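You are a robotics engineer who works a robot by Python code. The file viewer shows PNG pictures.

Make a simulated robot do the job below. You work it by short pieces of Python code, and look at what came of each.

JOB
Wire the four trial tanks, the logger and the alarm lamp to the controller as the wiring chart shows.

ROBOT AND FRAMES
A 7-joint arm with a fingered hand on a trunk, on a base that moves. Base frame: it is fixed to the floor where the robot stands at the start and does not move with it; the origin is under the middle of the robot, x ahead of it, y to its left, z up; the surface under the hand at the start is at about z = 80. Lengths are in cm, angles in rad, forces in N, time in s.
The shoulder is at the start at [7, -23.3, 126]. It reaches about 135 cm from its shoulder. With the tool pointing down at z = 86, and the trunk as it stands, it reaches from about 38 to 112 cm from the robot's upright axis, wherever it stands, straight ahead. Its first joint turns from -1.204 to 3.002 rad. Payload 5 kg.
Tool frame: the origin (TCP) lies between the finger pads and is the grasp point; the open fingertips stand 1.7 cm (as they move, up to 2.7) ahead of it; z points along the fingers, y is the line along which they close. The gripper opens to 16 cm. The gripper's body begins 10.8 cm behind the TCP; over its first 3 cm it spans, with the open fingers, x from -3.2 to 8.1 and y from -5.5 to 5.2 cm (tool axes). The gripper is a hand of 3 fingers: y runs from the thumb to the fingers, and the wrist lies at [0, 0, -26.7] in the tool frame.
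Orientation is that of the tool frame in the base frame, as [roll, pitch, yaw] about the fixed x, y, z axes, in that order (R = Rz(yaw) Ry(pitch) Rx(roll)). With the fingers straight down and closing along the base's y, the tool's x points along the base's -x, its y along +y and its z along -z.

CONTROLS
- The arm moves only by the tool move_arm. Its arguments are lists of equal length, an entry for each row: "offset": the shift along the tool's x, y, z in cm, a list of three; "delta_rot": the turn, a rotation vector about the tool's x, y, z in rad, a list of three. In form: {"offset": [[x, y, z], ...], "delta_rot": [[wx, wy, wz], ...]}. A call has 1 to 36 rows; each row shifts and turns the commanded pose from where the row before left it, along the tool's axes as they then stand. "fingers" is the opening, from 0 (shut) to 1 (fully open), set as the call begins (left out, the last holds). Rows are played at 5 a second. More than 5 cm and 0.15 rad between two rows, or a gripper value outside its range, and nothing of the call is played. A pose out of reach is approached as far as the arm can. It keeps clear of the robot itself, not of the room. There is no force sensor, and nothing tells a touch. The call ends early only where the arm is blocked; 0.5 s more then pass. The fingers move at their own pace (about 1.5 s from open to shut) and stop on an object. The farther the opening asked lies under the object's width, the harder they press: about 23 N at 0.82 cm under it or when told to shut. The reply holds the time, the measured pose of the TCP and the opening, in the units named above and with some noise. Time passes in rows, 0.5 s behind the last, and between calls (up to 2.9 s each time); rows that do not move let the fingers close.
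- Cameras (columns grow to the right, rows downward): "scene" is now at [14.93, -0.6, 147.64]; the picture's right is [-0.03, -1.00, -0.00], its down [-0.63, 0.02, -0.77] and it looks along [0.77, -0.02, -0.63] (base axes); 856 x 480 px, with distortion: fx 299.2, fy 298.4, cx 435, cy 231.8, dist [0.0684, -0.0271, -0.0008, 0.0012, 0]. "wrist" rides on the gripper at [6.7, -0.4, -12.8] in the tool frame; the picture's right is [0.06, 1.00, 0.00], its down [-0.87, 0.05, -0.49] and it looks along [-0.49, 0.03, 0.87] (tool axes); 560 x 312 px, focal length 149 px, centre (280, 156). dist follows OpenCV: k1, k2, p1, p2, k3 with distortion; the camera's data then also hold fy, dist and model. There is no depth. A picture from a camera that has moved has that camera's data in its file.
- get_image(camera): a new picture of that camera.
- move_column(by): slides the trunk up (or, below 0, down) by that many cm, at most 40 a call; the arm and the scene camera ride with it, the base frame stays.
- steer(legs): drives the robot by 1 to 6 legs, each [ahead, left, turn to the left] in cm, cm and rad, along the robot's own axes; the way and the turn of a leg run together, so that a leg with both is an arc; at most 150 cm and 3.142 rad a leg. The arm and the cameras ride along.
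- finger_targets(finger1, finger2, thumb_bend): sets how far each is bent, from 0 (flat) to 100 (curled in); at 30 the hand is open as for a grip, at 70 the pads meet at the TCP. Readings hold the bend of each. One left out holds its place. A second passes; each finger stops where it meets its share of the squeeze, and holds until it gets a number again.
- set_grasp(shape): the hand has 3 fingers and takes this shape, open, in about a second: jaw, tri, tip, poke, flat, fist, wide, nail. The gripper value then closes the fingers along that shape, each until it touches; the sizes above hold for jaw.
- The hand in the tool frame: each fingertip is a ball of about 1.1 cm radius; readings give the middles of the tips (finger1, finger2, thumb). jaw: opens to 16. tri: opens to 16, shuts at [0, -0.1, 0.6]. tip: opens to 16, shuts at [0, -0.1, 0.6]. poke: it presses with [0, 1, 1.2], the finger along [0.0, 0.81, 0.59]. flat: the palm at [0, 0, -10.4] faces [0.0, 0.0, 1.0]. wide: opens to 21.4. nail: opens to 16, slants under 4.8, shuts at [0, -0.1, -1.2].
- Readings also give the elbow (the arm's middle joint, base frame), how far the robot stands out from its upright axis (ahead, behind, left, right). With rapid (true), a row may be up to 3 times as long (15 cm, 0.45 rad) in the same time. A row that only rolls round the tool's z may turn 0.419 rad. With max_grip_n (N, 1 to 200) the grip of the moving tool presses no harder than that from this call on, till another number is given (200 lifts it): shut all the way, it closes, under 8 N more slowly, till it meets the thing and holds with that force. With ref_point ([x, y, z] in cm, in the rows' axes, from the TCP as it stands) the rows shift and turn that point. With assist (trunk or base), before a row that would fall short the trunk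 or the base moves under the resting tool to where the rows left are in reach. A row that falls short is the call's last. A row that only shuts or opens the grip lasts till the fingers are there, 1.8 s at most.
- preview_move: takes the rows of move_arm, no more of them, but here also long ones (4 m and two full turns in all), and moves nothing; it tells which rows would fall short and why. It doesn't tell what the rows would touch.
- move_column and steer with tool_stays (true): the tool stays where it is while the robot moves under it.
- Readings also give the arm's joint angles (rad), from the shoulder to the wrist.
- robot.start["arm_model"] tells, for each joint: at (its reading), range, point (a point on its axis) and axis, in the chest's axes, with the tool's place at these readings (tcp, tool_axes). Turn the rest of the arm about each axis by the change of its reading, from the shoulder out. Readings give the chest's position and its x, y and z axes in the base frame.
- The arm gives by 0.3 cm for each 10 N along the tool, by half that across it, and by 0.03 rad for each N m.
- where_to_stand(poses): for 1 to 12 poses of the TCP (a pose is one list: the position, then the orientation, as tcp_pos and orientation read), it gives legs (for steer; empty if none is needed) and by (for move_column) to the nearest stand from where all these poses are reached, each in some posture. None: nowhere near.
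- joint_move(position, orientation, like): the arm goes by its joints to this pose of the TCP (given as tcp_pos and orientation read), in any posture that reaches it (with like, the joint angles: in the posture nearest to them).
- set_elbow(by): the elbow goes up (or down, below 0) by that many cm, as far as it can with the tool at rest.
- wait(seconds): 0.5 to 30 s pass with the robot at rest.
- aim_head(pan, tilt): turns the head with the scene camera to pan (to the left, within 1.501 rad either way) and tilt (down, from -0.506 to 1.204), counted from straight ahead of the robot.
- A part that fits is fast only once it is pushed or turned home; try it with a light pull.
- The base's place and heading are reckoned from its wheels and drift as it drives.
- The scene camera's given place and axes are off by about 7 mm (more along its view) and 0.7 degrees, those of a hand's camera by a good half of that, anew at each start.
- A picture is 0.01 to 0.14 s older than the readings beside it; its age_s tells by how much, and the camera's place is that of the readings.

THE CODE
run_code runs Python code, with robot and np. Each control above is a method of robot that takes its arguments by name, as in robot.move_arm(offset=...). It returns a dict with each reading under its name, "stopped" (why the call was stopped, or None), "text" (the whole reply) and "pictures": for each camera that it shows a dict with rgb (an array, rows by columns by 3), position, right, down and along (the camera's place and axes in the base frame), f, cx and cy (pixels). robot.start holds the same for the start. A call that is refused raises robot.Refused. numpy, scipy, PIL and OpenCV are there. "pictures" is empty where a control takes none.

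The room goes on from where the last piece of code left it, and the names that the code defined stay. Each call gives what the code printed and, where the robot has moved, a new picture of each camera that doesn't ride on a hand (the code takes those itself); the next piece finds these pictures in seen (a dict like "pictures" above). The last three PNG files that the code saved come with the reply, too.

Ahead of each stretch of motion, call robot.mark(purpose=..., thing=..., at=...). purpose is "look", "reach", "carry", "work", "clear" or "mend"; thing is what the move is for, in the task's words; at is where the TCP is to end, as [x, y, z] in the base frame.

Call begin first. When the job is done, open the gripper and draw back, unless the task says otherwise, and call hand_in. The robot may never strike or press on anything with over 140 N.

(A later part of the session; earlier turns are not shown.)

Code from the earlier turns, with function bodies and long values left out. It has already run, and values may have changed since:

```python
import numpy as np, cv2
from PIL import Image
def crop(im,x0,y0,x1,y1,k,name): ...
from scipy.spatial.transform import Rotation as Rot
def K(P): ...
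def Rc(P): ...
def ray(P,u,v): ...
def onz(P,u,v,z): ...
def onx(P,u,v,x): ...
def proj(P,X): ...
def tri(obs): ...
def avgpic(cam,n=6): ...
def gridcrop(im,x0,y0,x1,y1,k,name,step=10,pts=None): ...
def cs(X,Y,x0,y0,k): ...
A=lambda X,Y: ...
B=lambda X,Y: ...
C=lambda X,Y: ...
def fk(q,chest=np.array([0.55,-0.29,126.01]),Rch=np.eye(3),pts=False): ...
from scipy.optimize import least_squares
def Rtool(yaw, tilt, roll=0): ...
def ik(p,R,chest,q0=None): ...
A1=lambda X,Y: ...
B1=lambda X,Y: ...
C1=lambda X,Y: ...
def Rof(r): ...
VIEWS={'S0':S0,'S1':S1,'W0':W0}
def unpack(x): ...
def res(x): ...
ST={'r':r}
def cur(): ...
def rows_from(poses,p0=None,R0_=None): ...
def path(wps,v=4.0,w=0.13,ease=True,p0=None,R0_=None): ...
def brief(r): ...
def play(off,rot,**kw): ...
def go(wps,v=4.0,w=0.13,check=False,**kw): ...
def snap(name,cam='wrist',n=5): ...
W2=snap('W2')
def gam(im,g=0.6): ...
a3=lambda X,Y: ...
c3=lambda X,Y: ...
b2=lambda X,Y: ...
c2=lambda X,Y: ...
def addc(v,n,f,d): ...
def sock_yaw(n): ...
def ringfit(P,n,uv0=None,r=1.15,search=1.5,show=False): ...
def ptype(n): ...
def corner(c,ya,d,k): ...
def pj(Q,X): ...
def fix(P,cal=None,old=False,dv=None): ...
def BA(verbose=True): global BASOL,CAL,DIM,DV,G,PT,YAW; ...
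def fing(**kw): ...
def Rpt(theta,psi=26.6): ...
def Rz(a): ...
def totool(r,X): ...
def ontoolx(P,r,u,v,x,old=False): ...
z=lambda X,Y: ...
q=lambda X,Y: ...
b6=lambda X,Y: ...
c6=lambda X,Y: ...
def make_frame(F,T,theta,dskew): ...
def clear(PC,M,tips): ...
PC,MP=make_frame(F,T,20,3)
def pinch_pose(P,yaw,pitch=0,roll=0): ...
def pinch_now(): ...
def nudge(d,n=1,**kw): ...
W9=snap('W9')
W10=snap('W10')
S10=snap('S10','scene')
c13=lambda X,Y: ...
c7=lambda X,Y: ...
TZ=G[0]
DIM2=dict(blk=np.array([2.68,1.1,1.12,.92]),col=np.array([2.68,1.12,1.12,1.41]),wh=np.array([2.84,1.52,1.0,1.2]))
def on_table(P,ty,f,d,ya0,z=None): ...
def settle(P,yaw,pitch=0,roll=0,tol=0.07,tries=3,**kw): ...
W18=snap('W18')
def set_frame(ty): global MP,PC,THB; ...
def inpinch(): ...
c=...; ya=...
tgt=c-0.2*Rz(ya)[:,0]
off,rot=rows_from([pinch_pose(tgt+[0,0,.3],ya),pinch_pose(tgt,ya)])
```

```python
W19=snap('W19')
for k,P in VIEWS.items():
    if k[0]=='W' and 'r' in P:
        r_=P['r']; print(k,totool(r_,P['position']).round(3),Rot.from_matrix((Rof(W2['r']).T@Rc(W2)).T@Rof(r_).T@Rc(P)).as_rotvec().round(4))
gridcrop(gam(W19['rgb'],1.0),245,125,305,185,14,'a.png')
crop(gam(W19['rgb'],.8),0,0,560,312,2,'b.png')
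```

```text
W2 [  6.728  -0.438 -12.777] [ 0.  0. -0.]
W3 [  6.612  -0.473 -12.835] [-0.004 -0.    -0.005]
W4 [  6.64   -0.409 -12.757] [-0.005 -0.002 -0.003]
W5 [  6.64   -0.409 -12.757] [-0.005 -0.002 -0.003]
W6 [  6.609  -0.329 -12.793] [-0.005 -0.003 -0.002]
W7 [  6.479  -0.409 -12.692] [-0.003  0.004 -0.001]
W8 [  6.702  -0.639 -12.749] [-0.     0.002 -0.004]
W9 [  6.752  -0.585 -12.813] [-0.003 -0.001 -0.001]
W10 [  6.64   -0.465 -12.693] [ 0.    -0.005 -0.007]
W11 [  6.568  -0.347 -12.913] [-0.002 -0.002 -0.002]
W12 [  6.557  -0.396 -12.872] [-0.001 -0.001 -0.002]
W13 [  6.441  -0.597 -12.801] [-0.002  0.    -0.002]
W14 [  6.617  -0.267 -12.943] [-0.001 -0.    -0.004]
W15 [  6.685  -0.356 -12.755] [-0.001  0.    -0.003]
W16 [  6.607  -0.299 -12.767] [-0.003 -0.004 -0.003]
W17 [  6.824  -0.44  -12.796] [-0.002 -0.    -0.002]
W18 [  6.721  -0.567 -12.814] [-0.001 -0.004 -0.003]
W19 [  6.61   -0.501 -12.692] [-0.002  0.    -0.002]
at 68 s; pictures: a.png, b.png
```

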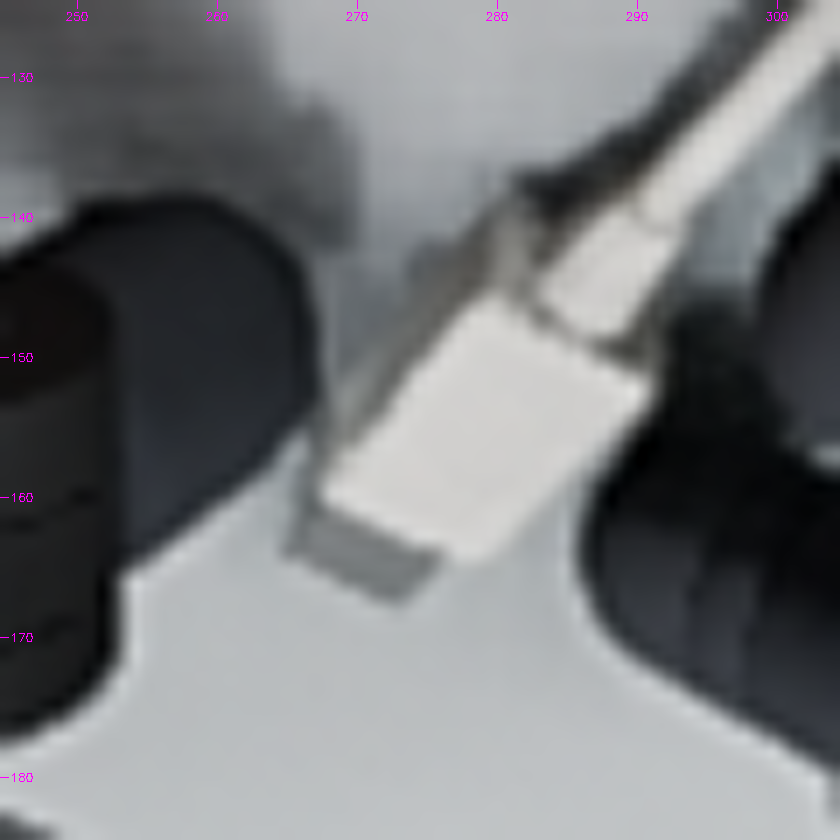

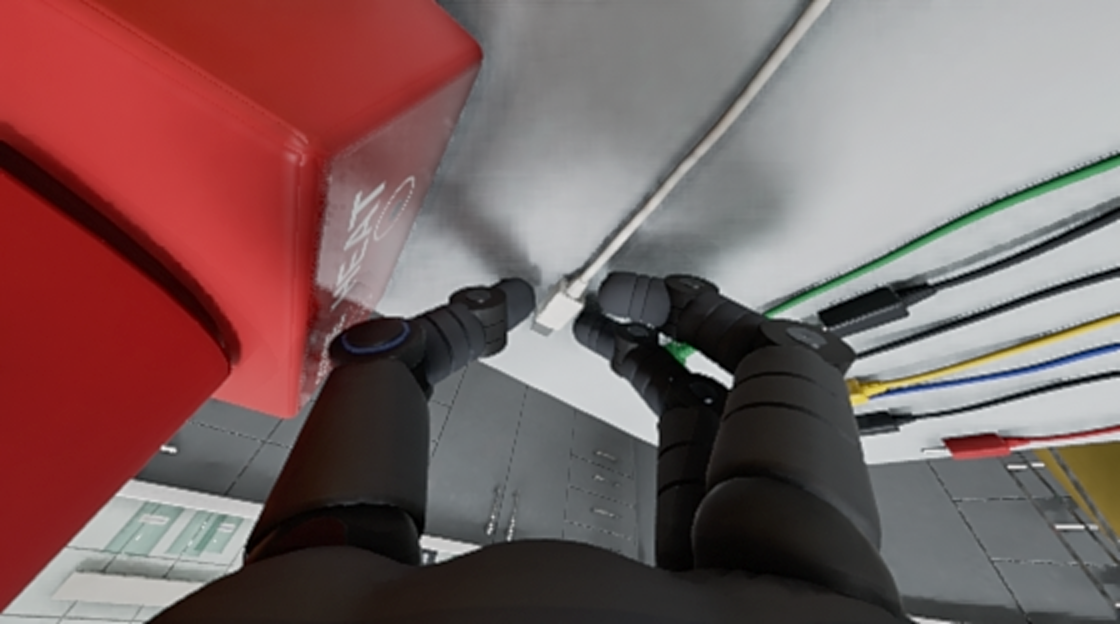

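```python
ks=[k for k,P in VIEWS.items() if k[0]=='W' and 'r' in P and k not in('W5','W12')]
OFFC=np.mean([totool(VIEWS[k]['r'],VIEWS[k]['position']) for k in ks],0)
RCT=Rot.from_matrix([Rof(VIEWS[k]['r']).T@Rc(VIEWS[k]) for k in ks]).mean().as_matrix()
print(OFFC,RCT)
def pose_of(P):
    R=Rc(P)@RCT.T; return np.array(P['position'])-R@OFFC,R
def cur():
    return pose_of(robot.get_image(camera='wrist')['pictures']['wrist'])
for k in ['W3','W4','W5','W7','W8','W9','W11','W12','W15','W16','W17','W18','W19']:
    p,R=pose_of(VIEWS[k]); tp=p+np.array(VIEWS[k]['r']['fingertips'])@R.T
    print(k,p.round(2),Rot.from_matrix(R).as_euler('xyz').round(4),'tips z',tp[:,2].round(2))
print(pinch_now(),tgt)
print('cam true in tool',(fix(W19)['position']-pose_of(W19)[0])@pose_of(W19)[1])
```

```text
[  6.64   -0.445 -12.787] [[ 0.063 -0.869 -0.49 ]
 [ 0.998  0.055  0.03 ]
 [ 0.001 -0.491  0.871]]
W3 [100.57 -36.25  85.86] [-3.135  0.105  1.565] tips z [86.87 87.21 87.17]
W4 [100.64 -36.26  85.79] [-3.137  0.107  1.567] tips z [86.78 86.24 86.39]
W5 [100.64 -36.26  85.79] [-3.137  0.107  1.567] tips z [87.59 85.33 86.22]
W7 [100.8  -34.53  81.64] [-3.011  0.331  1.935] tips z [81.9  81.2  81.48]
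W8 [100.61 -34.37  81.74] [-3.008  0.331  1.936] tips z [82.01 81.29 81.68]
W9 [100.62 -33.5   85.64] [-3.009  0.329  1.934] tips z [85.91 85.23 85.39]
W11 [ 79.28 -41.07  82.55] [-3.003  0.318  2.08 ] tips z [82.82 82.04 82.6 ]
W12 [ 79.27 -41.07  82.53] [-3.003  0.318  2.08 ] tips z [82.81 82.63 82.3 ]
W15 [101.84  48.09  81.82] [-3.019  0.331 -0.902] tips z [82.12 81.5  81.63]
W16 [101.8   48.18  81.93] [-3.017  0.333 -0.904] tips z [82.21 82.15 81.57]
W17 [101.79  46.98  85.73] [-3.023  0.326 -0.905] tips z [86.05 85.85 85.42]
W18 [101.9   48.13  82.  ] [-3.017  0.331 -0.932] tips z [82.29 81.64 81.78]
W19 [102.65  48.52  81.9 ] [-3.034  0.343 -0.907] tips z [82.21 81.55 81.53]
(array([102.037,  49.153,  81.618]), array([101.857,   0.29 ,  -0.475])) [101.911  49.163  81.25 ]
cam true in tool [  7.032  -0.286 -12.89 ]
at 68 s; pictures: none, as the robot has not moved
```

```python
def tips_now():
    p,R=cur(); return p+np.array(ST['r']['fingertips'])@R.T
def rel_move(d=(0,0,0),rv=(0,0,0),about=None,n=1,**kw):
    p,R=cur(); c=p if about is None else np.array(about); poses=[]
    for i in range(1,n+1):
        Q=Rot.from_rotvec(np.array(rv,float)*i/n).as_matrix(); poses.append((c+Q@(p-c)+np.array(d,float)*i/n,Q@R))
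    off,rot=rows_from(poses,p,R); return play(off,rot,**kw)
a=Rz(ya)[:,0]
rel_move([0,0,.3],a*np.radians(-4),tips_now()[2]); print(pinch_now()); print(tips_now())
```

```text
t 68.7 tcp [102.54, 48.41, 81.67] yaw 126.0 tilt 18.1 roll -9.2 w 4.29 bend [66.0, 66.0, 62.0] tips [[1.53, 2.8, -1.19], [-1.51, 1.9, 0.59], [0.06, -2.56, 0.41]] q [ 1.76 -0.13 -2.16  1.25 -0.66  0.44 -0.65]  
(array([102.04,  49.13,  81.41]), array([101.826,   0.428,  -3.98 ]))
[[101.399  45.326  81.912]
 [100.18   48.702  81.335]
 [104.692  50.076  81.715]]
at 69 s; pictures: scene
```

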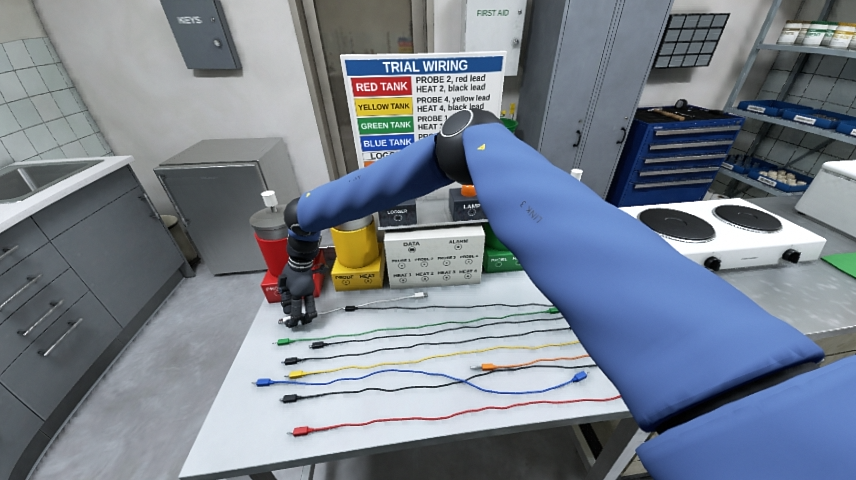

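```python
W20=snap('W20')
def flowtest(a,b,show=None):
    Pa,Pb=VIEWS[a],VIEWS[b]; Qa,Qb=fix(Pa),fix(Pb)
    ga=cv2.cvtColor(Pa['rgb'],cv2.COLOR_RGB2GRAY); gb=cv2.cvtColor(Pb['rgb'],cv2.COLOR_RGB2GRAY)
    gb=np.clip(gb*(ga.mean()/gb.mean()),0,255).astype(np.uint8)
    m=np.zeros_like(ga); m[3:132,3:-3]=255
    p=cv2.goodFeaturesToTrack(ga,80,0.03,5,mask=m); X=np.array([onz(Qa,*q_[0],TZ+.6) for q_ in p])
    ok=(X[:,0]<108)&(X[:,0]>68)&(np.abs(X[:,1]-3)<54)&(np.linalg.norm(X-Qa['position'],axis=1)<40); p=p[ok]; X=X[ok]
    pred=pj(Qb,X).astype(np.float32)[:,None]
    p2,st,er=cv2.calcOpticalFlowPyrLK(ga,gb,p,pred.copy(),winSize=(11,11),maxLevel=1,flags=cv2.OPTFLOW_USE_INITIAL_FLOW)
    s=least_squares(lambda x:np.r_[((pj(fix(Pb,dv=x),X)-p2[:,0])/.15).ravel(),x/([.3]*3+[.01]*3)],np.zeros(6),loss='cauchy')
    Q2=fix(Pb,dv=s.x); sd=np.sqrt(np.diag(np.linalg.inv(s.jac.T@s.jac)))
    print(a,b,len(p),'given shift',(Qb['position']-Qa['position']).round(2),'seen',(Q2['position']-Qa['position']).round(2),'rot',s.x[3:].round(4),'sd',sd.round(3),'med res',np.median(np.abs(s.fun))*.15)
for a_,b_ in [('W3','W4'),('W7','W8'),('W11','W12'),('W15','W16'),('W16','W18'),('W18','W19'),('W19','W20')]: flowtest(a_,b_)
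crop(gam(W20['rgb'],.8),0,0,560,312,2,'b.png')
```

```text
W3 W4 65 given shift [ 0.04  0.02 -0.08] seen [-0.01 -0.08  0.05] rot [ 0.007  0.002 -0.   ] sd [0.011 0.027 0.025 0.002 0.001 0.001] med res 0.1289143198839895
W7 W8 71 given shift [-0.16  0.17  0.1 ] seen [ 0.03 -0.04  0.06] rot [-0.001  0.001  0.003] sd [0.005 0.013 0.014 0.001 0.    0.001] med res 0.11190531345553723
W11 W12 45 given shift [-0.01 -0.   -0.02] seen [-0.01  0.02 -0.03] rot [-0.002 -0.001 -0.   ] sd [0.01  0.027 0.016 0.002 0.001 0.   ] med res 0.09038466141684154
W15 W16 37 given shift [-0.06  0.05  0.08] seen [-0.07 -0.13 -0.  ] rot [-0.002 -0.001 -0.001] sd [0.034 0.041 0.048 0.003 0.003 0.001] med res 0.42743364698270625
W16 W18 46 given shift [-0.18 -0.18  0.1 ] seen [-0.19 -0.26  0.25] rot [-0.018  0.001 -0.02 ] sd [0.044 0.072 0.103 0.008 0.004 0.002] med res 3.229081472462468
W18 W19 40 given shift [ 1.24  0.55 -0.22] seen [ 1.2   0.78 -0.2 ] rot [ 0.003  0.01  -0.012] sd [0.06  0.064 0.055 0.005 0.002 0.002] med res 5.35756286461907
W19 W20 54 given shift [-0.61 -0.18  0.01] seen [-0.61 -0.28 -0.02] rot [-0.007 -0.003  0.   ] sd [0.027 0.067 0.049 0.005 0.003 0.002] med res 2.0757464824562533
at 69 s; pictures: b.png
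```

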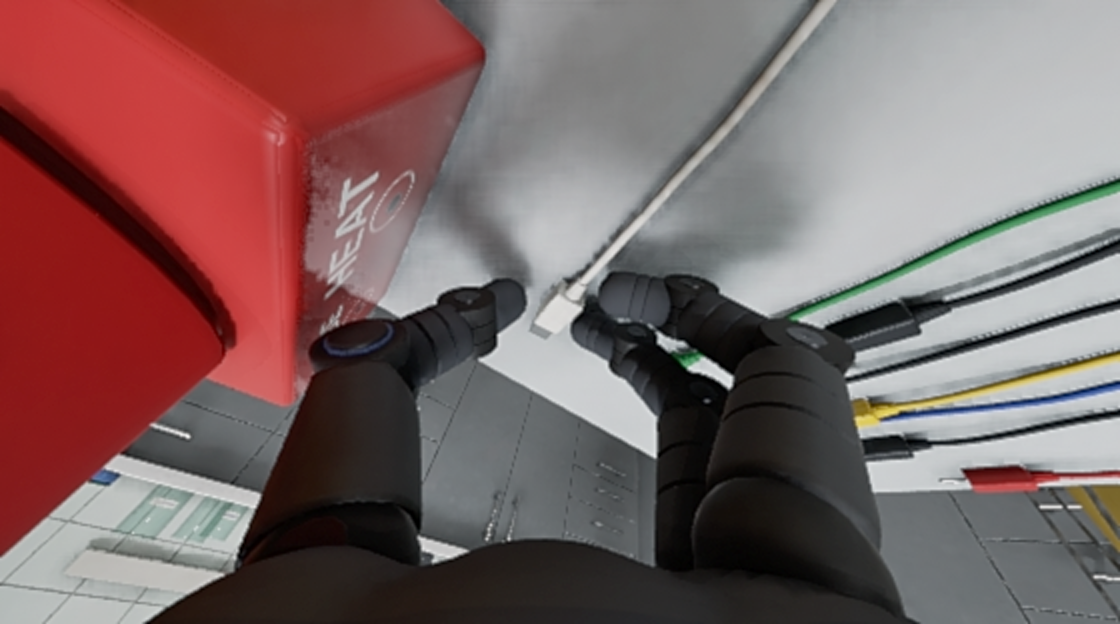

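```python
A_=gridcrop(gam(W20['rgb'],.9),245,125,305,185,8,None)
r=fing(finger2=74,thumb_bend=69)
W21=snap('W21'); B_=gridcrop(gam(W21['rgb'],.9),245,125,305,185,8,None)
robot.mark(purpose='carry',thing='white lead',at=[101,47,86])
r=rel_move([-.5,-1,4],n=4); print(pinch_now())
W22=snap('W22'); C_=gridcrop(gam(W22['rgb'],.9),245,125,305,185,8,None)
Image.fromarray(np.hstack([A_,B_,C_])).save('a.png')
```

```text
t 70.0 tcp [102.8, 48.54, 81.73] yaw 126.0 tilt 17.8 roll -9.3 w 3.02 bend [66.0, 66.0, 70.0] tips [[1.53, 2.8, -1.19], [-1.5, 1.84, 0.59], [-0.04, -1.13, 0.44]] q [ 1.76 -0.13 -2.16  1.25 -0.66  0.44 -0.65]  
t 71.5 tcp [102.14, 47.65, 85.63] yaw 126.1 tilt 17.8 roll -9.0 w 3.11 bend [66.0, 69.0, 70.0] tips [[1.53, 2.8, -1.19], [-1.53, 1.28, 0.5], [0.0, -1.08, 0.47]] q [ 1.81 -0.1  -2.13  1.31 -0.68  0.45 -0.64]  
(array([101.527,  48.058,  85.125]), array([101.749,   0.066,  -4.097]))
at 72 s; pictures: scene, a.png
```

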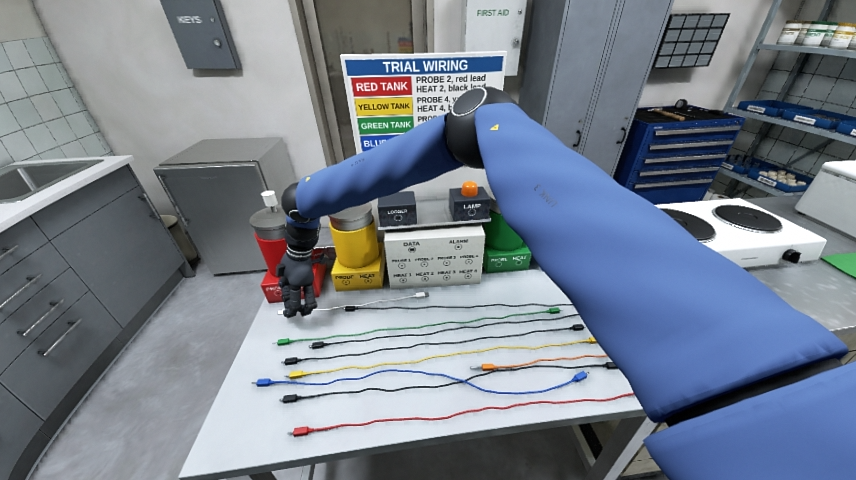

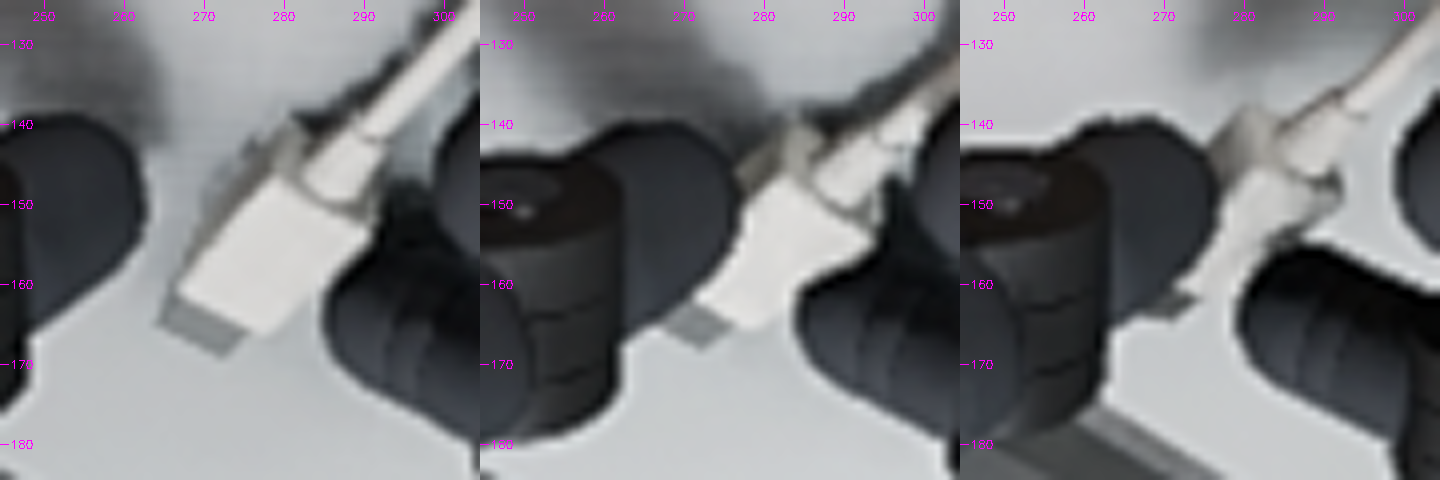

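```python
W=avgpic('wrist',12)
A_=gridcrop(gam(W21['rgb'],1.2),258,130,302,174,16,None,step=5);B_=gridcrop(gam(W['rgb'],1.2),258,130,302,174,16,None,step=5)
Image.fromarray(np.hstack([A_,B_])).save('a.png')
S=avgpic('scene',12); u,v=proj(fix(S),pinch_now()[0])[0].astype(int)
gridcrop(gam(S['rgb'],.8),u-25,v-20,u+65,v+25,14,'b.png')
```

```text
at 72 s; pictures: a.png, b.png
```

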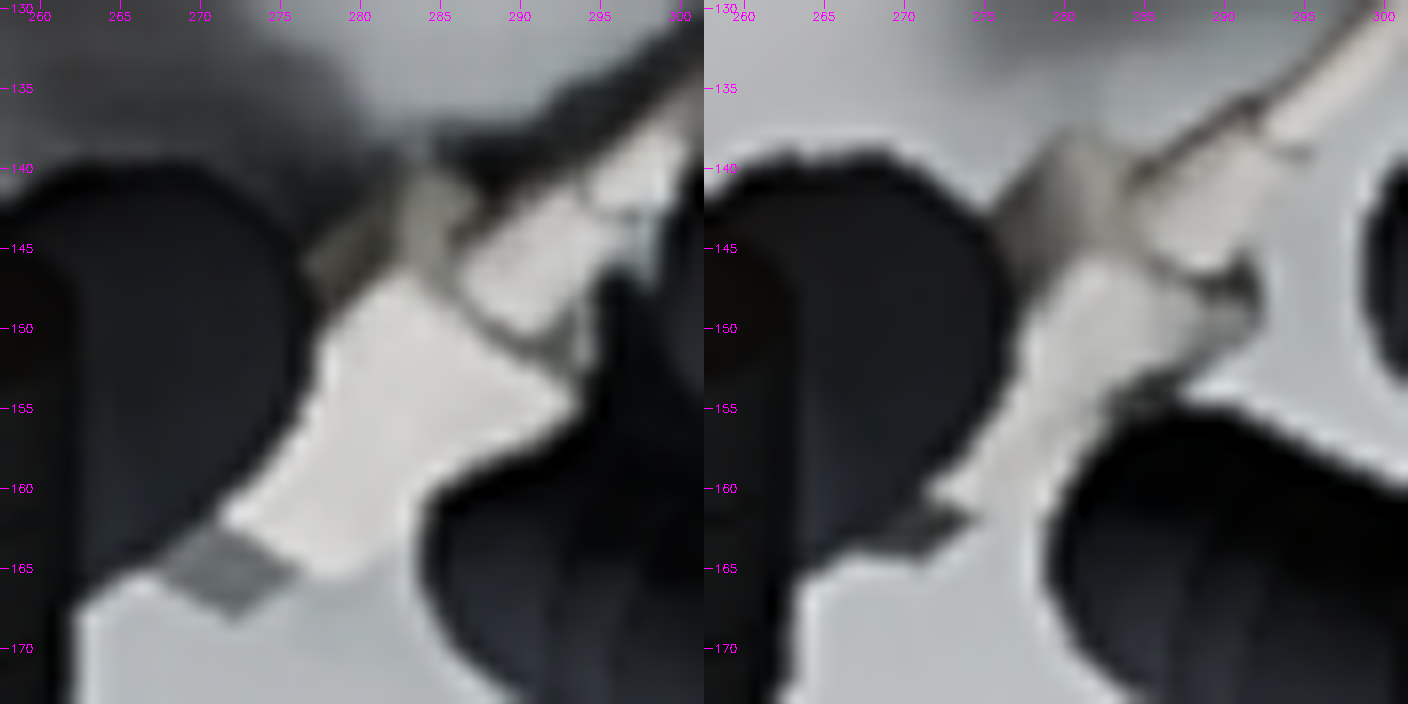

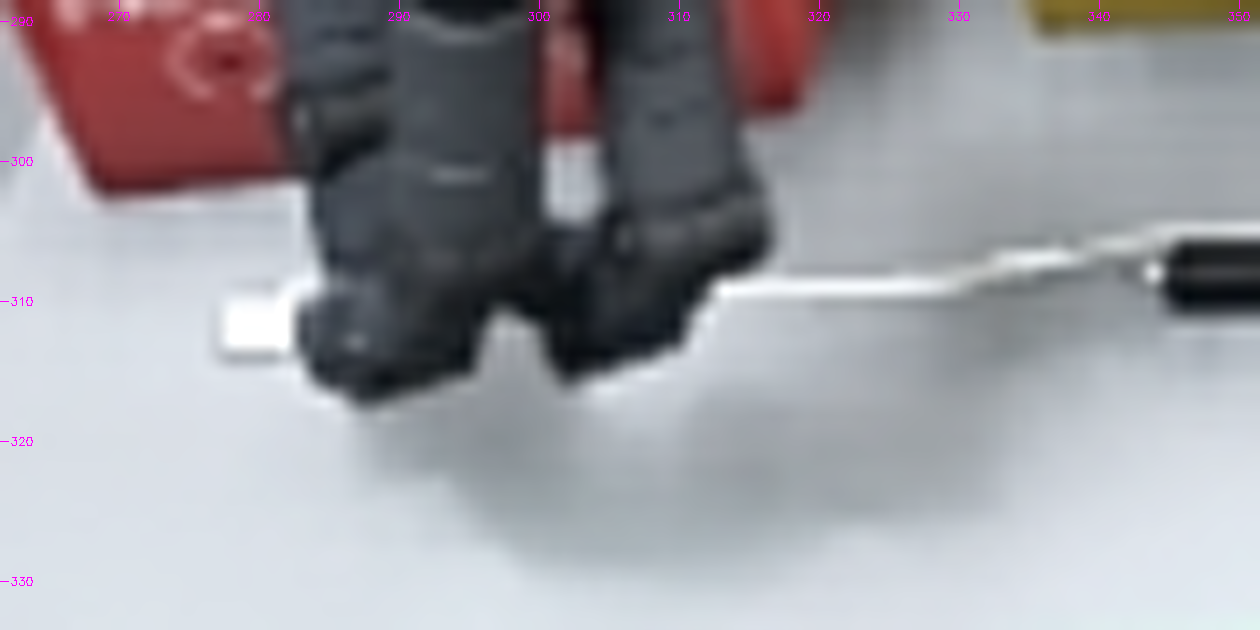

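```python
def toolcam():
    P=dict(W19); P.pop('_R',None); P.update(position=OFFC,right=RCT[:,0],down=RCT[:,1],along=RCT[:,2]); return fix(P)
def feat(D,k):
    if k=='t': return np.array([D[0]/2+D[3],0,0])
    if k=='r': return np.array([-D[0]/2-1.2,0,0])
    if isinstance(k[0],str): return np.array(k[1:],float)
    return np.array(k)*D[:3]/2
def inhand(ty,d,prior=None,sig=(.3,.3,.3,.3,.3,.3),D=None,tips=None):
    Q=toolcam(); D=DIM2[ty] if D is None else D; ks=list(d); uv=np.array([d[k] for k in ks]); L=np.array([feat(D,k) for k in ks])
    x0=np.array([0.2,0,-.6,0,0,0]) if prior is None else np.array(prior,float)
    def X(x): return PC+(x[:3]+L@Rot.from_euler('ZYX',[x[3],-x[4],x[5]]).as_matrix().T)@MP.T
    s=least_squares(lambda x:np.r_[((pj(Q,X(x))-uv)/.4).ravel(),(x-x0)/sig],x0); x=s.x
    sd=np.sqrt(np.diag(np.linalg.inv(s.jac.T@s.jac)))
    print('centre',x[:3].round(2),'yaw,pitch,roll',np.degrees(x[3:]).round(1),'sd',sd[:3].round(2),np.degrees(sd[3:]).round(1),'res',(s.fun[:-6]*.4).round(1))
    if tips is not None: print('tips in plug frame',(((np.array(tips)-PC)@MP-x[:3])@Rot.from_euler('ZYX',[x[3],-x[4],x[5]]).as_matrix()).round(2).tolist())
    return x
x=inhand('wh',{(-1,-1,1):(282.6,146.4),(-1,-1,-1):(283.3,139.6),(-1,1,1):(294,154.6),(1,1,1):(279,165.6),('p',2.62,.6,.22):(272.2,168),'r':(296.3,141.8)},sig=(.5,.5,.5,.5,.5,.5),tips=W21['r']['fingertips'])
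x=inhand('wh',{(-1,-1,1):(281.3,145.6),(-1,-1,-1):(280.5,138.3),(-1,1,1):(292,150),('p',2.62,.6,.22):(271,164.3),'r':(293,137.5)},sig=(.5,.5,.5,.5,.5,.5),tips=W22['r']['fingertips'])
A_=gridcrop(gam(W9['rgb'],1.),258,130,302,174,16,None,step=5);B_=gridcrop(gam(W10['rgb'],1.),262,130,306,174,16,None,step=5)
Image.fromarray(np.hstack([A_,B_])).save('a.png')
A_=gridcrop(gam(S10['rgb'],.6),510,185,575,230,16,'b.png',step=5)
```

```text
centre [ 0.25  0.23 -0.78] yaw,pitch,roll [-7.4 -2.1  3.3] sd [0.19 0.08 0.18] [0.7 1.2 2. ] res [-0.4  0.5  0.5  0.5  0.1 -0.2 -0.5  0.3  0.2 -0.4  0.1 -0.7]
tips in plug frame [[-4.01, 0.7, 1.23], [-0.51, 1.61, 0.74], [-0.16, -1.68, 0.86]]
centre [ 0.64  0.07 -1.42] yaw,pitch,roll [ -7.7   0.6 -12.9] sd [0.2  0.09 0.2 ] [0.8 1.3 2.1] res [-0.4 -0.  -0.3 -0.1  0.3 -0.1 -0.   0.1  0.4  0.2]
tips in plug frame [[-4.35, 0.24, 2.2], [-0.59, 0.82, 1.86], [-0.57, -1.85, 0.98]]
at 72 s; pictures: a.png, b.png
```

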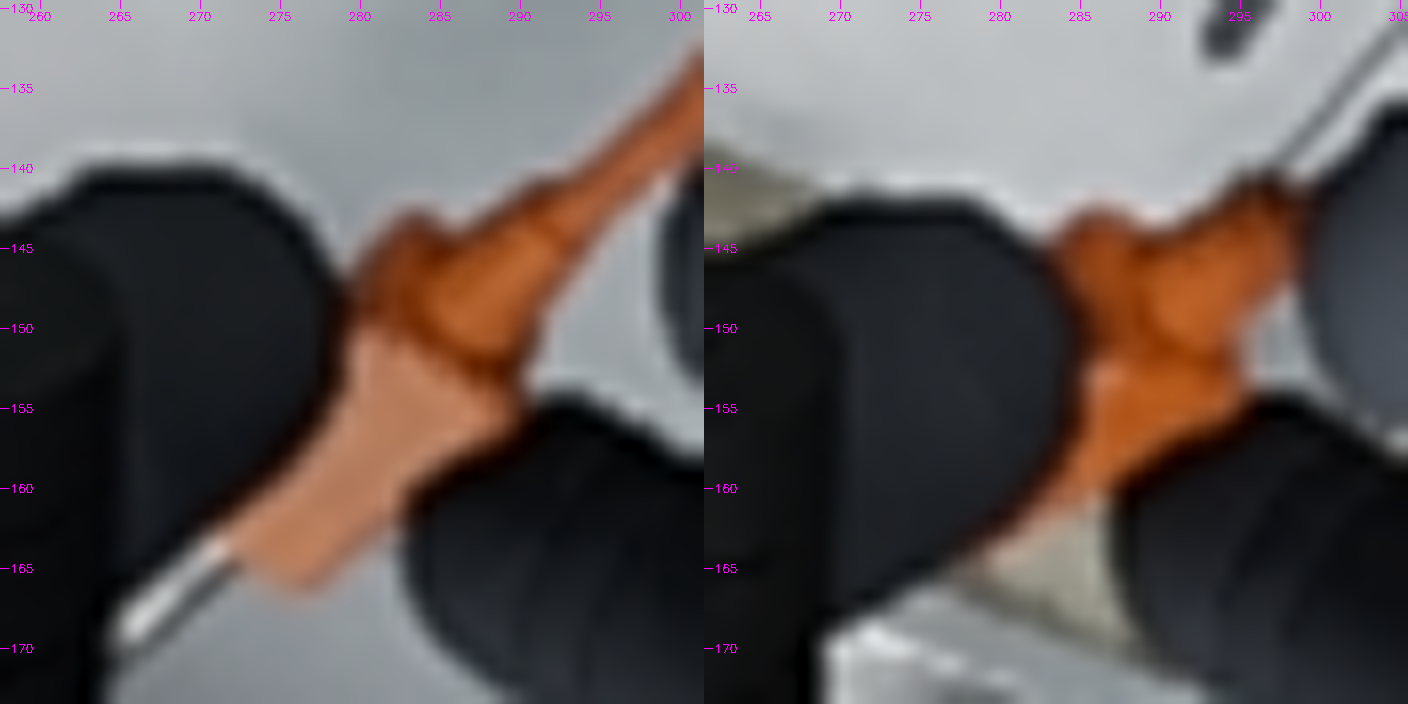

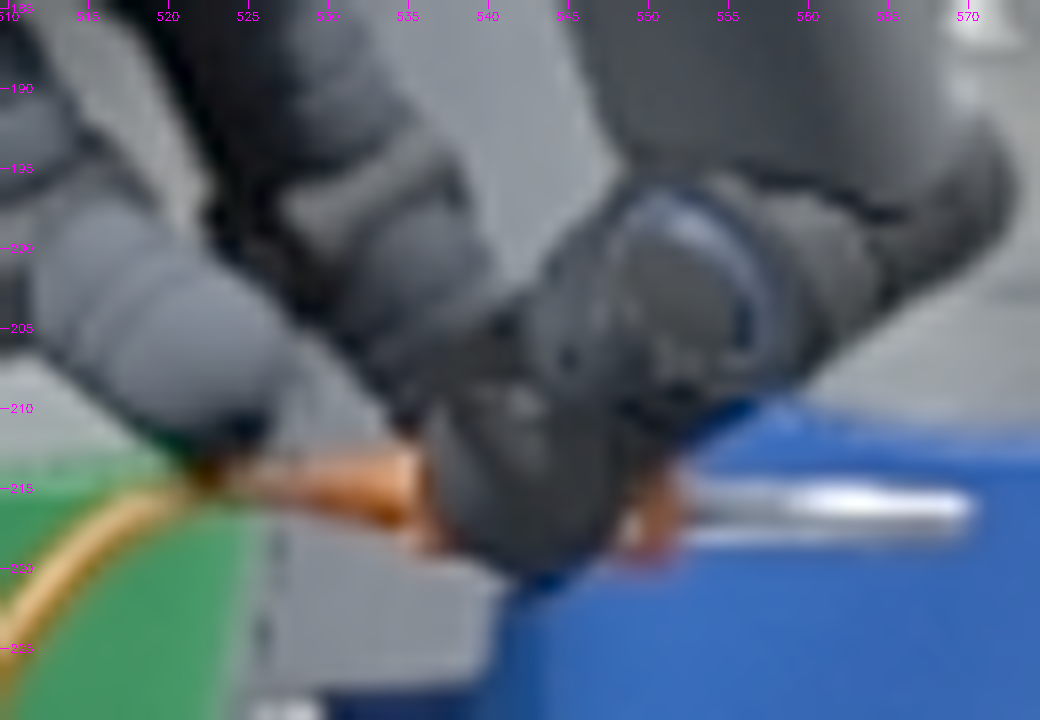

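```python
robot.mark(purpose='mend',thing='white lead',at=[100,48.5,80.3])
r=go([pinch_pose((99.9,48.6,82.1),97)],v=1.2); print(pinch_now())
r=fing(finger2=63,thumb_bend=63)
r=go([pinch_pose((99.9,48.6,83.5),97),((99.9,48.8,83.2),Rtool(97,3))],v=1.5,w=0.12)
r=robot.move_arm(offset=[[0,0,0]],delta_rot=[[0,0,0]],fingers=0.18); ST['r']=r; brief(r); print(r['shape'])
W23=snap('W23')
crop(gam(W23['rgb'],.8),0,0,560,312,2,'b.png')
gridcrop(gam(W23['rgb'],1.0),245,110,315,180,12,'a.png')
```

```text
t 72.7 tcp [100.55, 47.99, 82.46] yaw 121.2 tilt 19.5 roll -5.2 w 3.11 bend [66.0, 69.0, 70.0] tips [[1.53, 2.8, -1.19], [-1.53, 1.28, 0.5], [0.0, -1.08, 0.47]] q [ 1.76 -0.11 -2.12  1.29 -0.71  0.45 -0.56]  
(array([100.051,  48.667,  82.244]), array([97.084, -0.188, -0.015]))
t 73.6 tcp [100.56, 47.96, 82.46] yaw 121.4 tilt 19.5 roll -5.2 w 4.42 bend [66.0, 63.0, 62.0] tips [[1.53, 2.8, -1.19], [-1.49, 2.5, 0.62], [0.02, -2.58, 0.39]] q [ 1.76 -0.11 -2.12  1.29 -0.71  0.45 -0.56]  
t 75.6 tcp [99.92, 48.93, 83.12] yaw 97.2 tilt 3.2 roll -0.1 w 4.43 bend [66.0, 63.0, 63.0] tips [[1.53, 2.8, -1.19], [-1.48, 2.37, 0.62], [-0.01, -2.62, 0.48]] q [ 1.79 -0.28 -2.11  1.17 -1.02  0.42 -0.17]  
t 77.1 tcp [99.9, 48.94, 83.09] yaw 97.2 tilt 3.0 roll -0.3 w 2.89 bend [69.0, 68.0, 53.0] tips [[1.58, 2.35, -1.16], [-1.5, 2.4, -1.11], [-0.02, -2.62, -1.32]] q [ 1.79 -0.28 -2.11  1.17 -1.02  0.42 -0.17]  
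nail
at 77 s; pictures: scene, b.png, a.png
```

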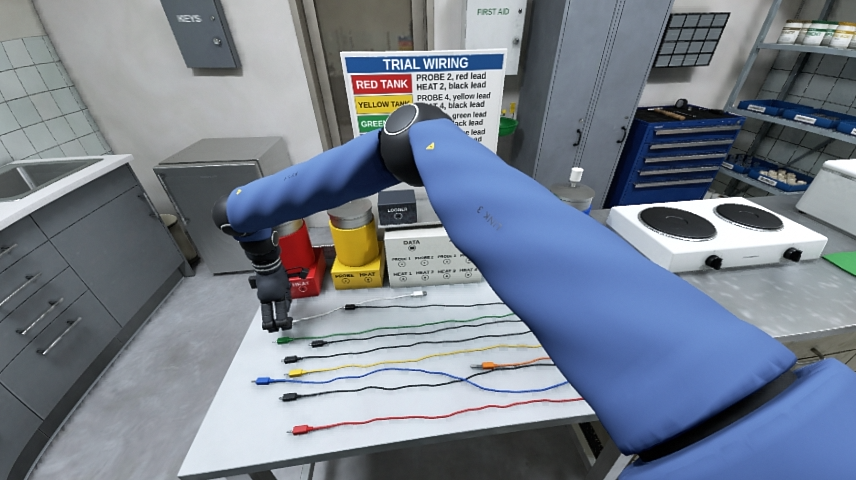

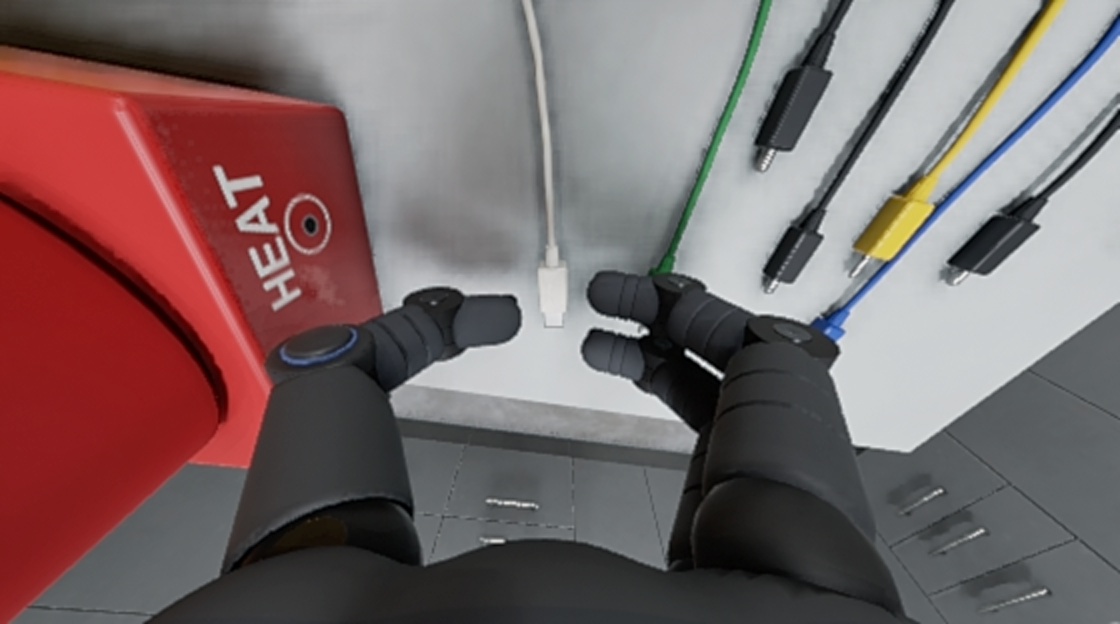

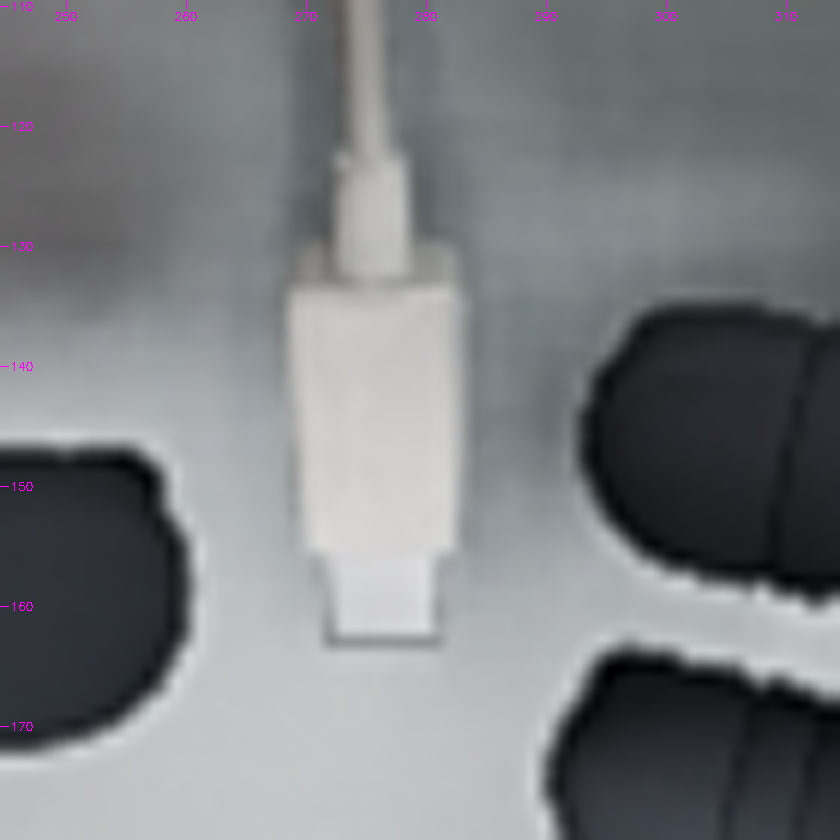

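```python
def meas():
    p1,R1=np.array(ST['r']['tcp_pos']),Rof(ST['r']); p2,R2=pose_of(robot.get_image(camera='wrist')['pictures']['wrist'])
    return (p1+p2)/2,Rot.from_matrix([R1,R2]).mean().as_matrix()
ST['cmd']=meas(); ST['var']=[.055**2,.002**2]; LOG=[]
def cur(): return ST['cmd'][0].copy(),ST['cmd'][1].copy()
def play(off,rot,contact=False,quiet=False,**kw):
    for i in range(0,len(off),36):
        r=robot.move_arm(offset=off[i:i+36],delta_rot=rot[i:i+36],**kw); ST['r']=r
        p,R=cur(); p_=p.copy(); ang=0
        for o,w_ in zip(off[i:i+36],rot[i:i+36]):
            p=p+R@np.array(o); R=R@Rot.from_rotvec(w_).as_matrix(); ang+=np.linalg.norm(w_)
        pm,Rm=meas(); dist=np.linalg.norm(p-p_); e=pm-p; er=Rot.from_matrix(Rm@R.T).as_rotvec()
        ST['var'][0]+=(.01+.003*dist+.05*ang)**2; ST['var'][1]+=(.0002+.00003*dist+.001*ang)**2
        LOG.append((p,pm,er,contact,dist)); ST['err']=e
        if r['stopped']:
            print(r['text']); ST['cmd']=(pm,Rm); ST['var']=[.1**2,.004**2]; break
        if not contact:
            k=ST['var'][0]/(ST['var'][0]+.055**2); kr=ST['var'][1]/(ST['var'][1]+.002**2)
            p=p+k*e; R=Rot.from_rotvec(kr*er).as_matrix()@R; ST['var']=[ST['var'][0]*(1-k),ST['var'][1]*(1-kr)]
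        ST['cmd']=(p,R)
    if not quiet: print('t',r['clock'],'meas-cmd',e.round(2),np.degrees(er).round(1),'tcp',ST['cmd'][0].round(2),'tips',r['fingertips'],'w',r['grip_width'],r['stopped'] or '')
    return r
def brief(r): print('t',r['clock'],'bend',r['bend'],'tips',r['fingertips'],'d %.2f'%np.linalg.norm(np.diff(np.array(r['fingertips'])[1:],axis=0)),r['stopped'] or '')
def snap(name,cam='wrist',n=6):
    P=avgpic(cam,n); P['r']=ST['r']; P['cmd']=cur(); VIEWS[name]=P; return P
def atcmd(P):
    p,R=P['cmd']; Q=dict(P); Q.pop('_R',None); M=R@RCT; Q.update(position=p+R@OFFC,right=M[:,0],down=M[:,1],along=M[:,2]); return Q
W23['cmd']=cur()
c,ya=on_table(atcmd(W23),'wh',lambda X,Y: cs(X,Y,245,110,12),{(-1,-1,1):(286,288),(-1,1,1):(464,283),(1,-1,1):(305,555),(1,1,1):(456,553)},97)
tgt=c-0.15*Rz(ya)[:,0]; tgt[2]=80.0
r=go([(tgt+[0,0,1],Rtool(ya,1)),(tgt,Rtool(ya,1),.5)],v=1.0,contact=True)
W24=snap('W24'); A_=gridcrop(gam(W24['rgb'],.9),245,130,305,190,8,None)
r=play([[0,0,0]],[[0,0,0]],contact=True,fingers=0,max_grip_n=8)
W25=snap('W25'); B_=gridcrop(gam(W25['rgb'],.9),245,130,305,190,8,None)
robot.mark(purpose='carry',thing='white lead',at=[100,48,84])
r=rel_move([0,-1,4],n=5)
W26=snap('W26'); C_=gridcrop(gam(W26['rgb'],.9),245,130,305,190,8,None)
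Image.fromarray(np.hstack([A_,B_,C_])).save('a.png')
```

```text
plug [100.13  49.05] yaw 101.4 res [ 0.1 -0.4 -0.2 -0.1 -0.3  0.2  0.4  0.3]
t 78.7 meas-cmd [-0.07 -0.08  0.27] [ 0.1  0.5 -0.1] tcp [100.16  48.91  80.  ] tips [[1.44, 2.48, -1.2], [-1.5, 2.52, -1.3], [0.01, -2.71, -1.35]] w 2.88 
t 80.5 meas-cmd [-0.08 -0.07  0.25] [-0.   0.4 -0.2] tcp [100.16  48.91  80.  ] tips [[1.51, 1.5, -1.25], [-1.51, 1.47, -1.27], [0.01, -1.92, -1.36]] w 1.2 
t 82.0 meas-cmd [-0.04  0.11  0.02] [ 0.1  0.1 -0.3] tcp [100.13  47.97  84.01] tips [[1.51, 1.5, -1.25], [-1.47, 1.53, -1.22], [0.01, -1.92, -1.36]] w 1.14
at 82 s; pictures: scene, a.png
```

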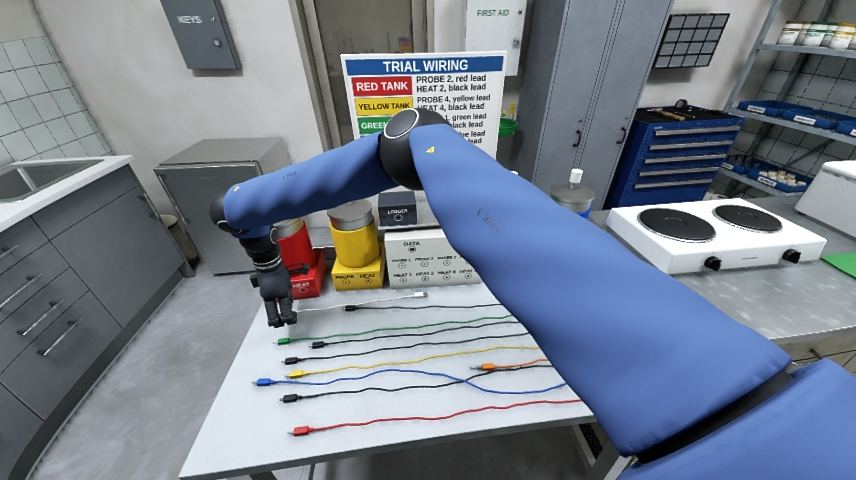

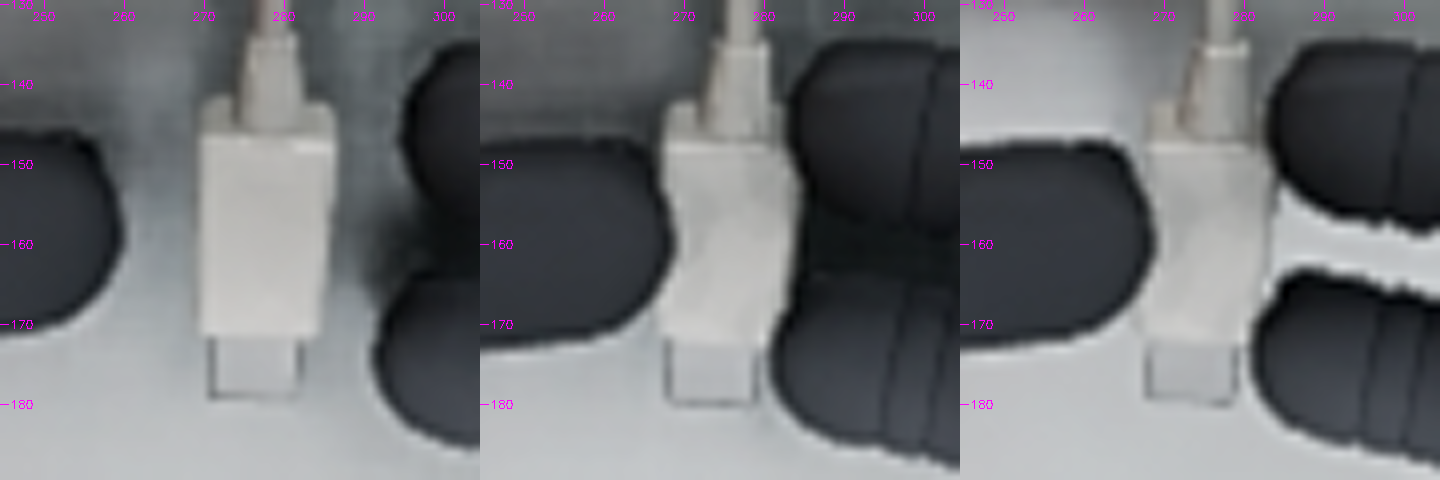

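```python
robot.mark(purpose='carry',thing='white lead',at=[74.8,48.5,80.5])
wps=[((99.5,39,101),Rtool(98,1)),((99,27,113),Rtool(95,1)),((98,20,121),Rtool(92,1)),((88,17,122),Rtool(90,1)),((74.5,14.5,120.5),Rtool(90,1))]
off,rot=path(wps,v=3.0); pv=robot.preview_move(offset=off,delta_rot=rot)['text']; print(len(off),pv)
if 'every row' in pv:
    r=play(off,rot)
    W27=snap('W27'); crop(gam(W27['rgb'],.8),0,0,560,312,2,'b.png')
```

```text
25 every row is in reach
fingertips at the last pose, as now bent (base frame): [[73.0, 13.0, 121.8], [73.0, 16.0, 121.9], [76.4, 14.5, 122.0]]
t 88.1 meas-cmd [-0.15 -0.29  0.23] [0.1 0.2 0. ] tcp [ 74.36  14.23 120.71] tips [[1.55, 1.37, -1.17], [-1.5, 1.38, -1.33], [0.09, -1.8, -1.27]] w 1.07
at 90 s; pictures: scene, b.png
```

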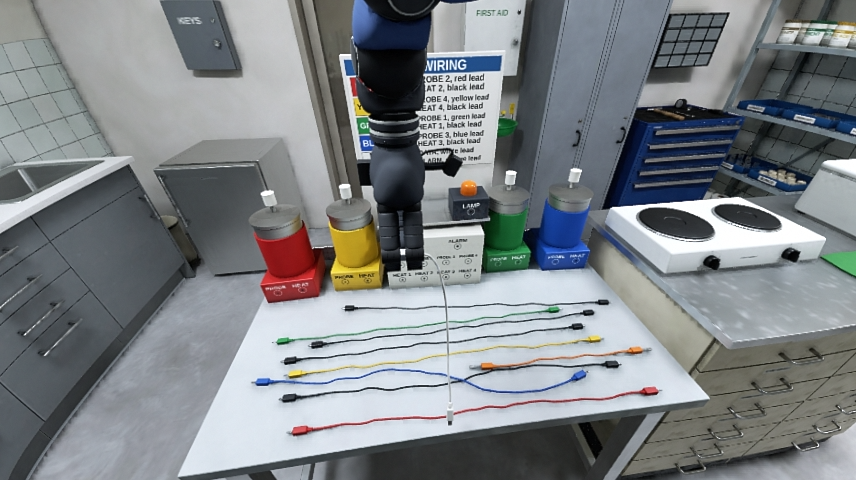

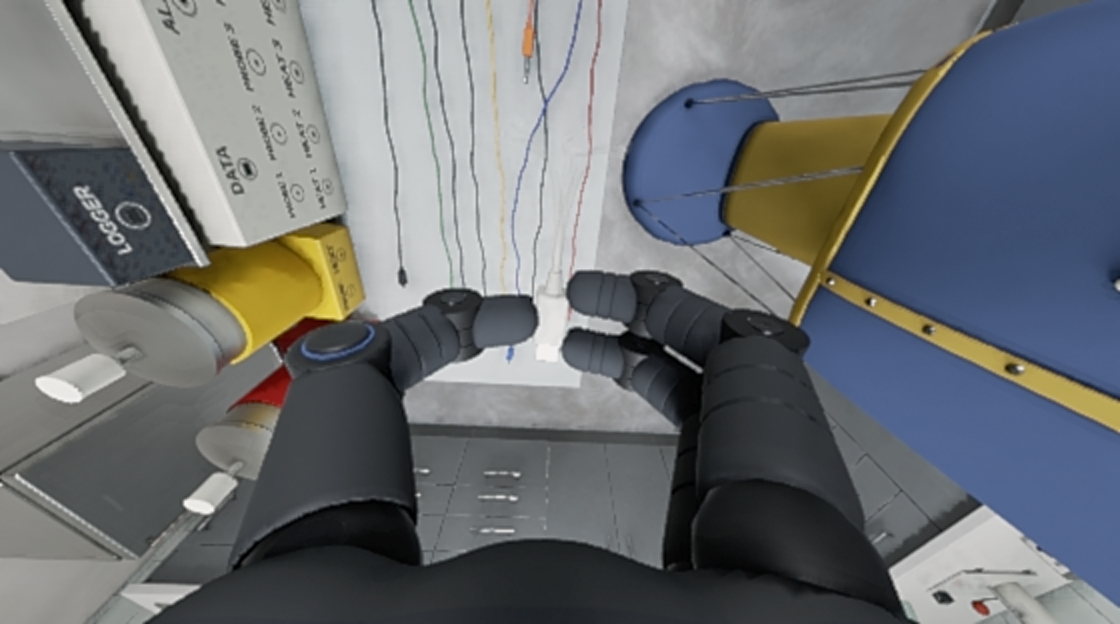

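```python
ims=[]
for i in range(5):
    if i: robot.wait(seconds=0.5)
    S=robot.get_image(camera='scene')['pictures']['scene']; ims.append(gridcrop(S['rgb'],425,365,475,445,6,None))
Image.fromarray(np.hstack(ims)).save('a.png')
print(pj(fix(S),np.array([[74.5,8,84.],[71,8,84],[78,8,84],[74.5,5,84]])))
```

```text
[[442.462 384.583]
 [444.937 400.89 ]
 [440.207 369.729]
 [455.793 382.825]]
at 95 s; pictures: scene, a.png
```

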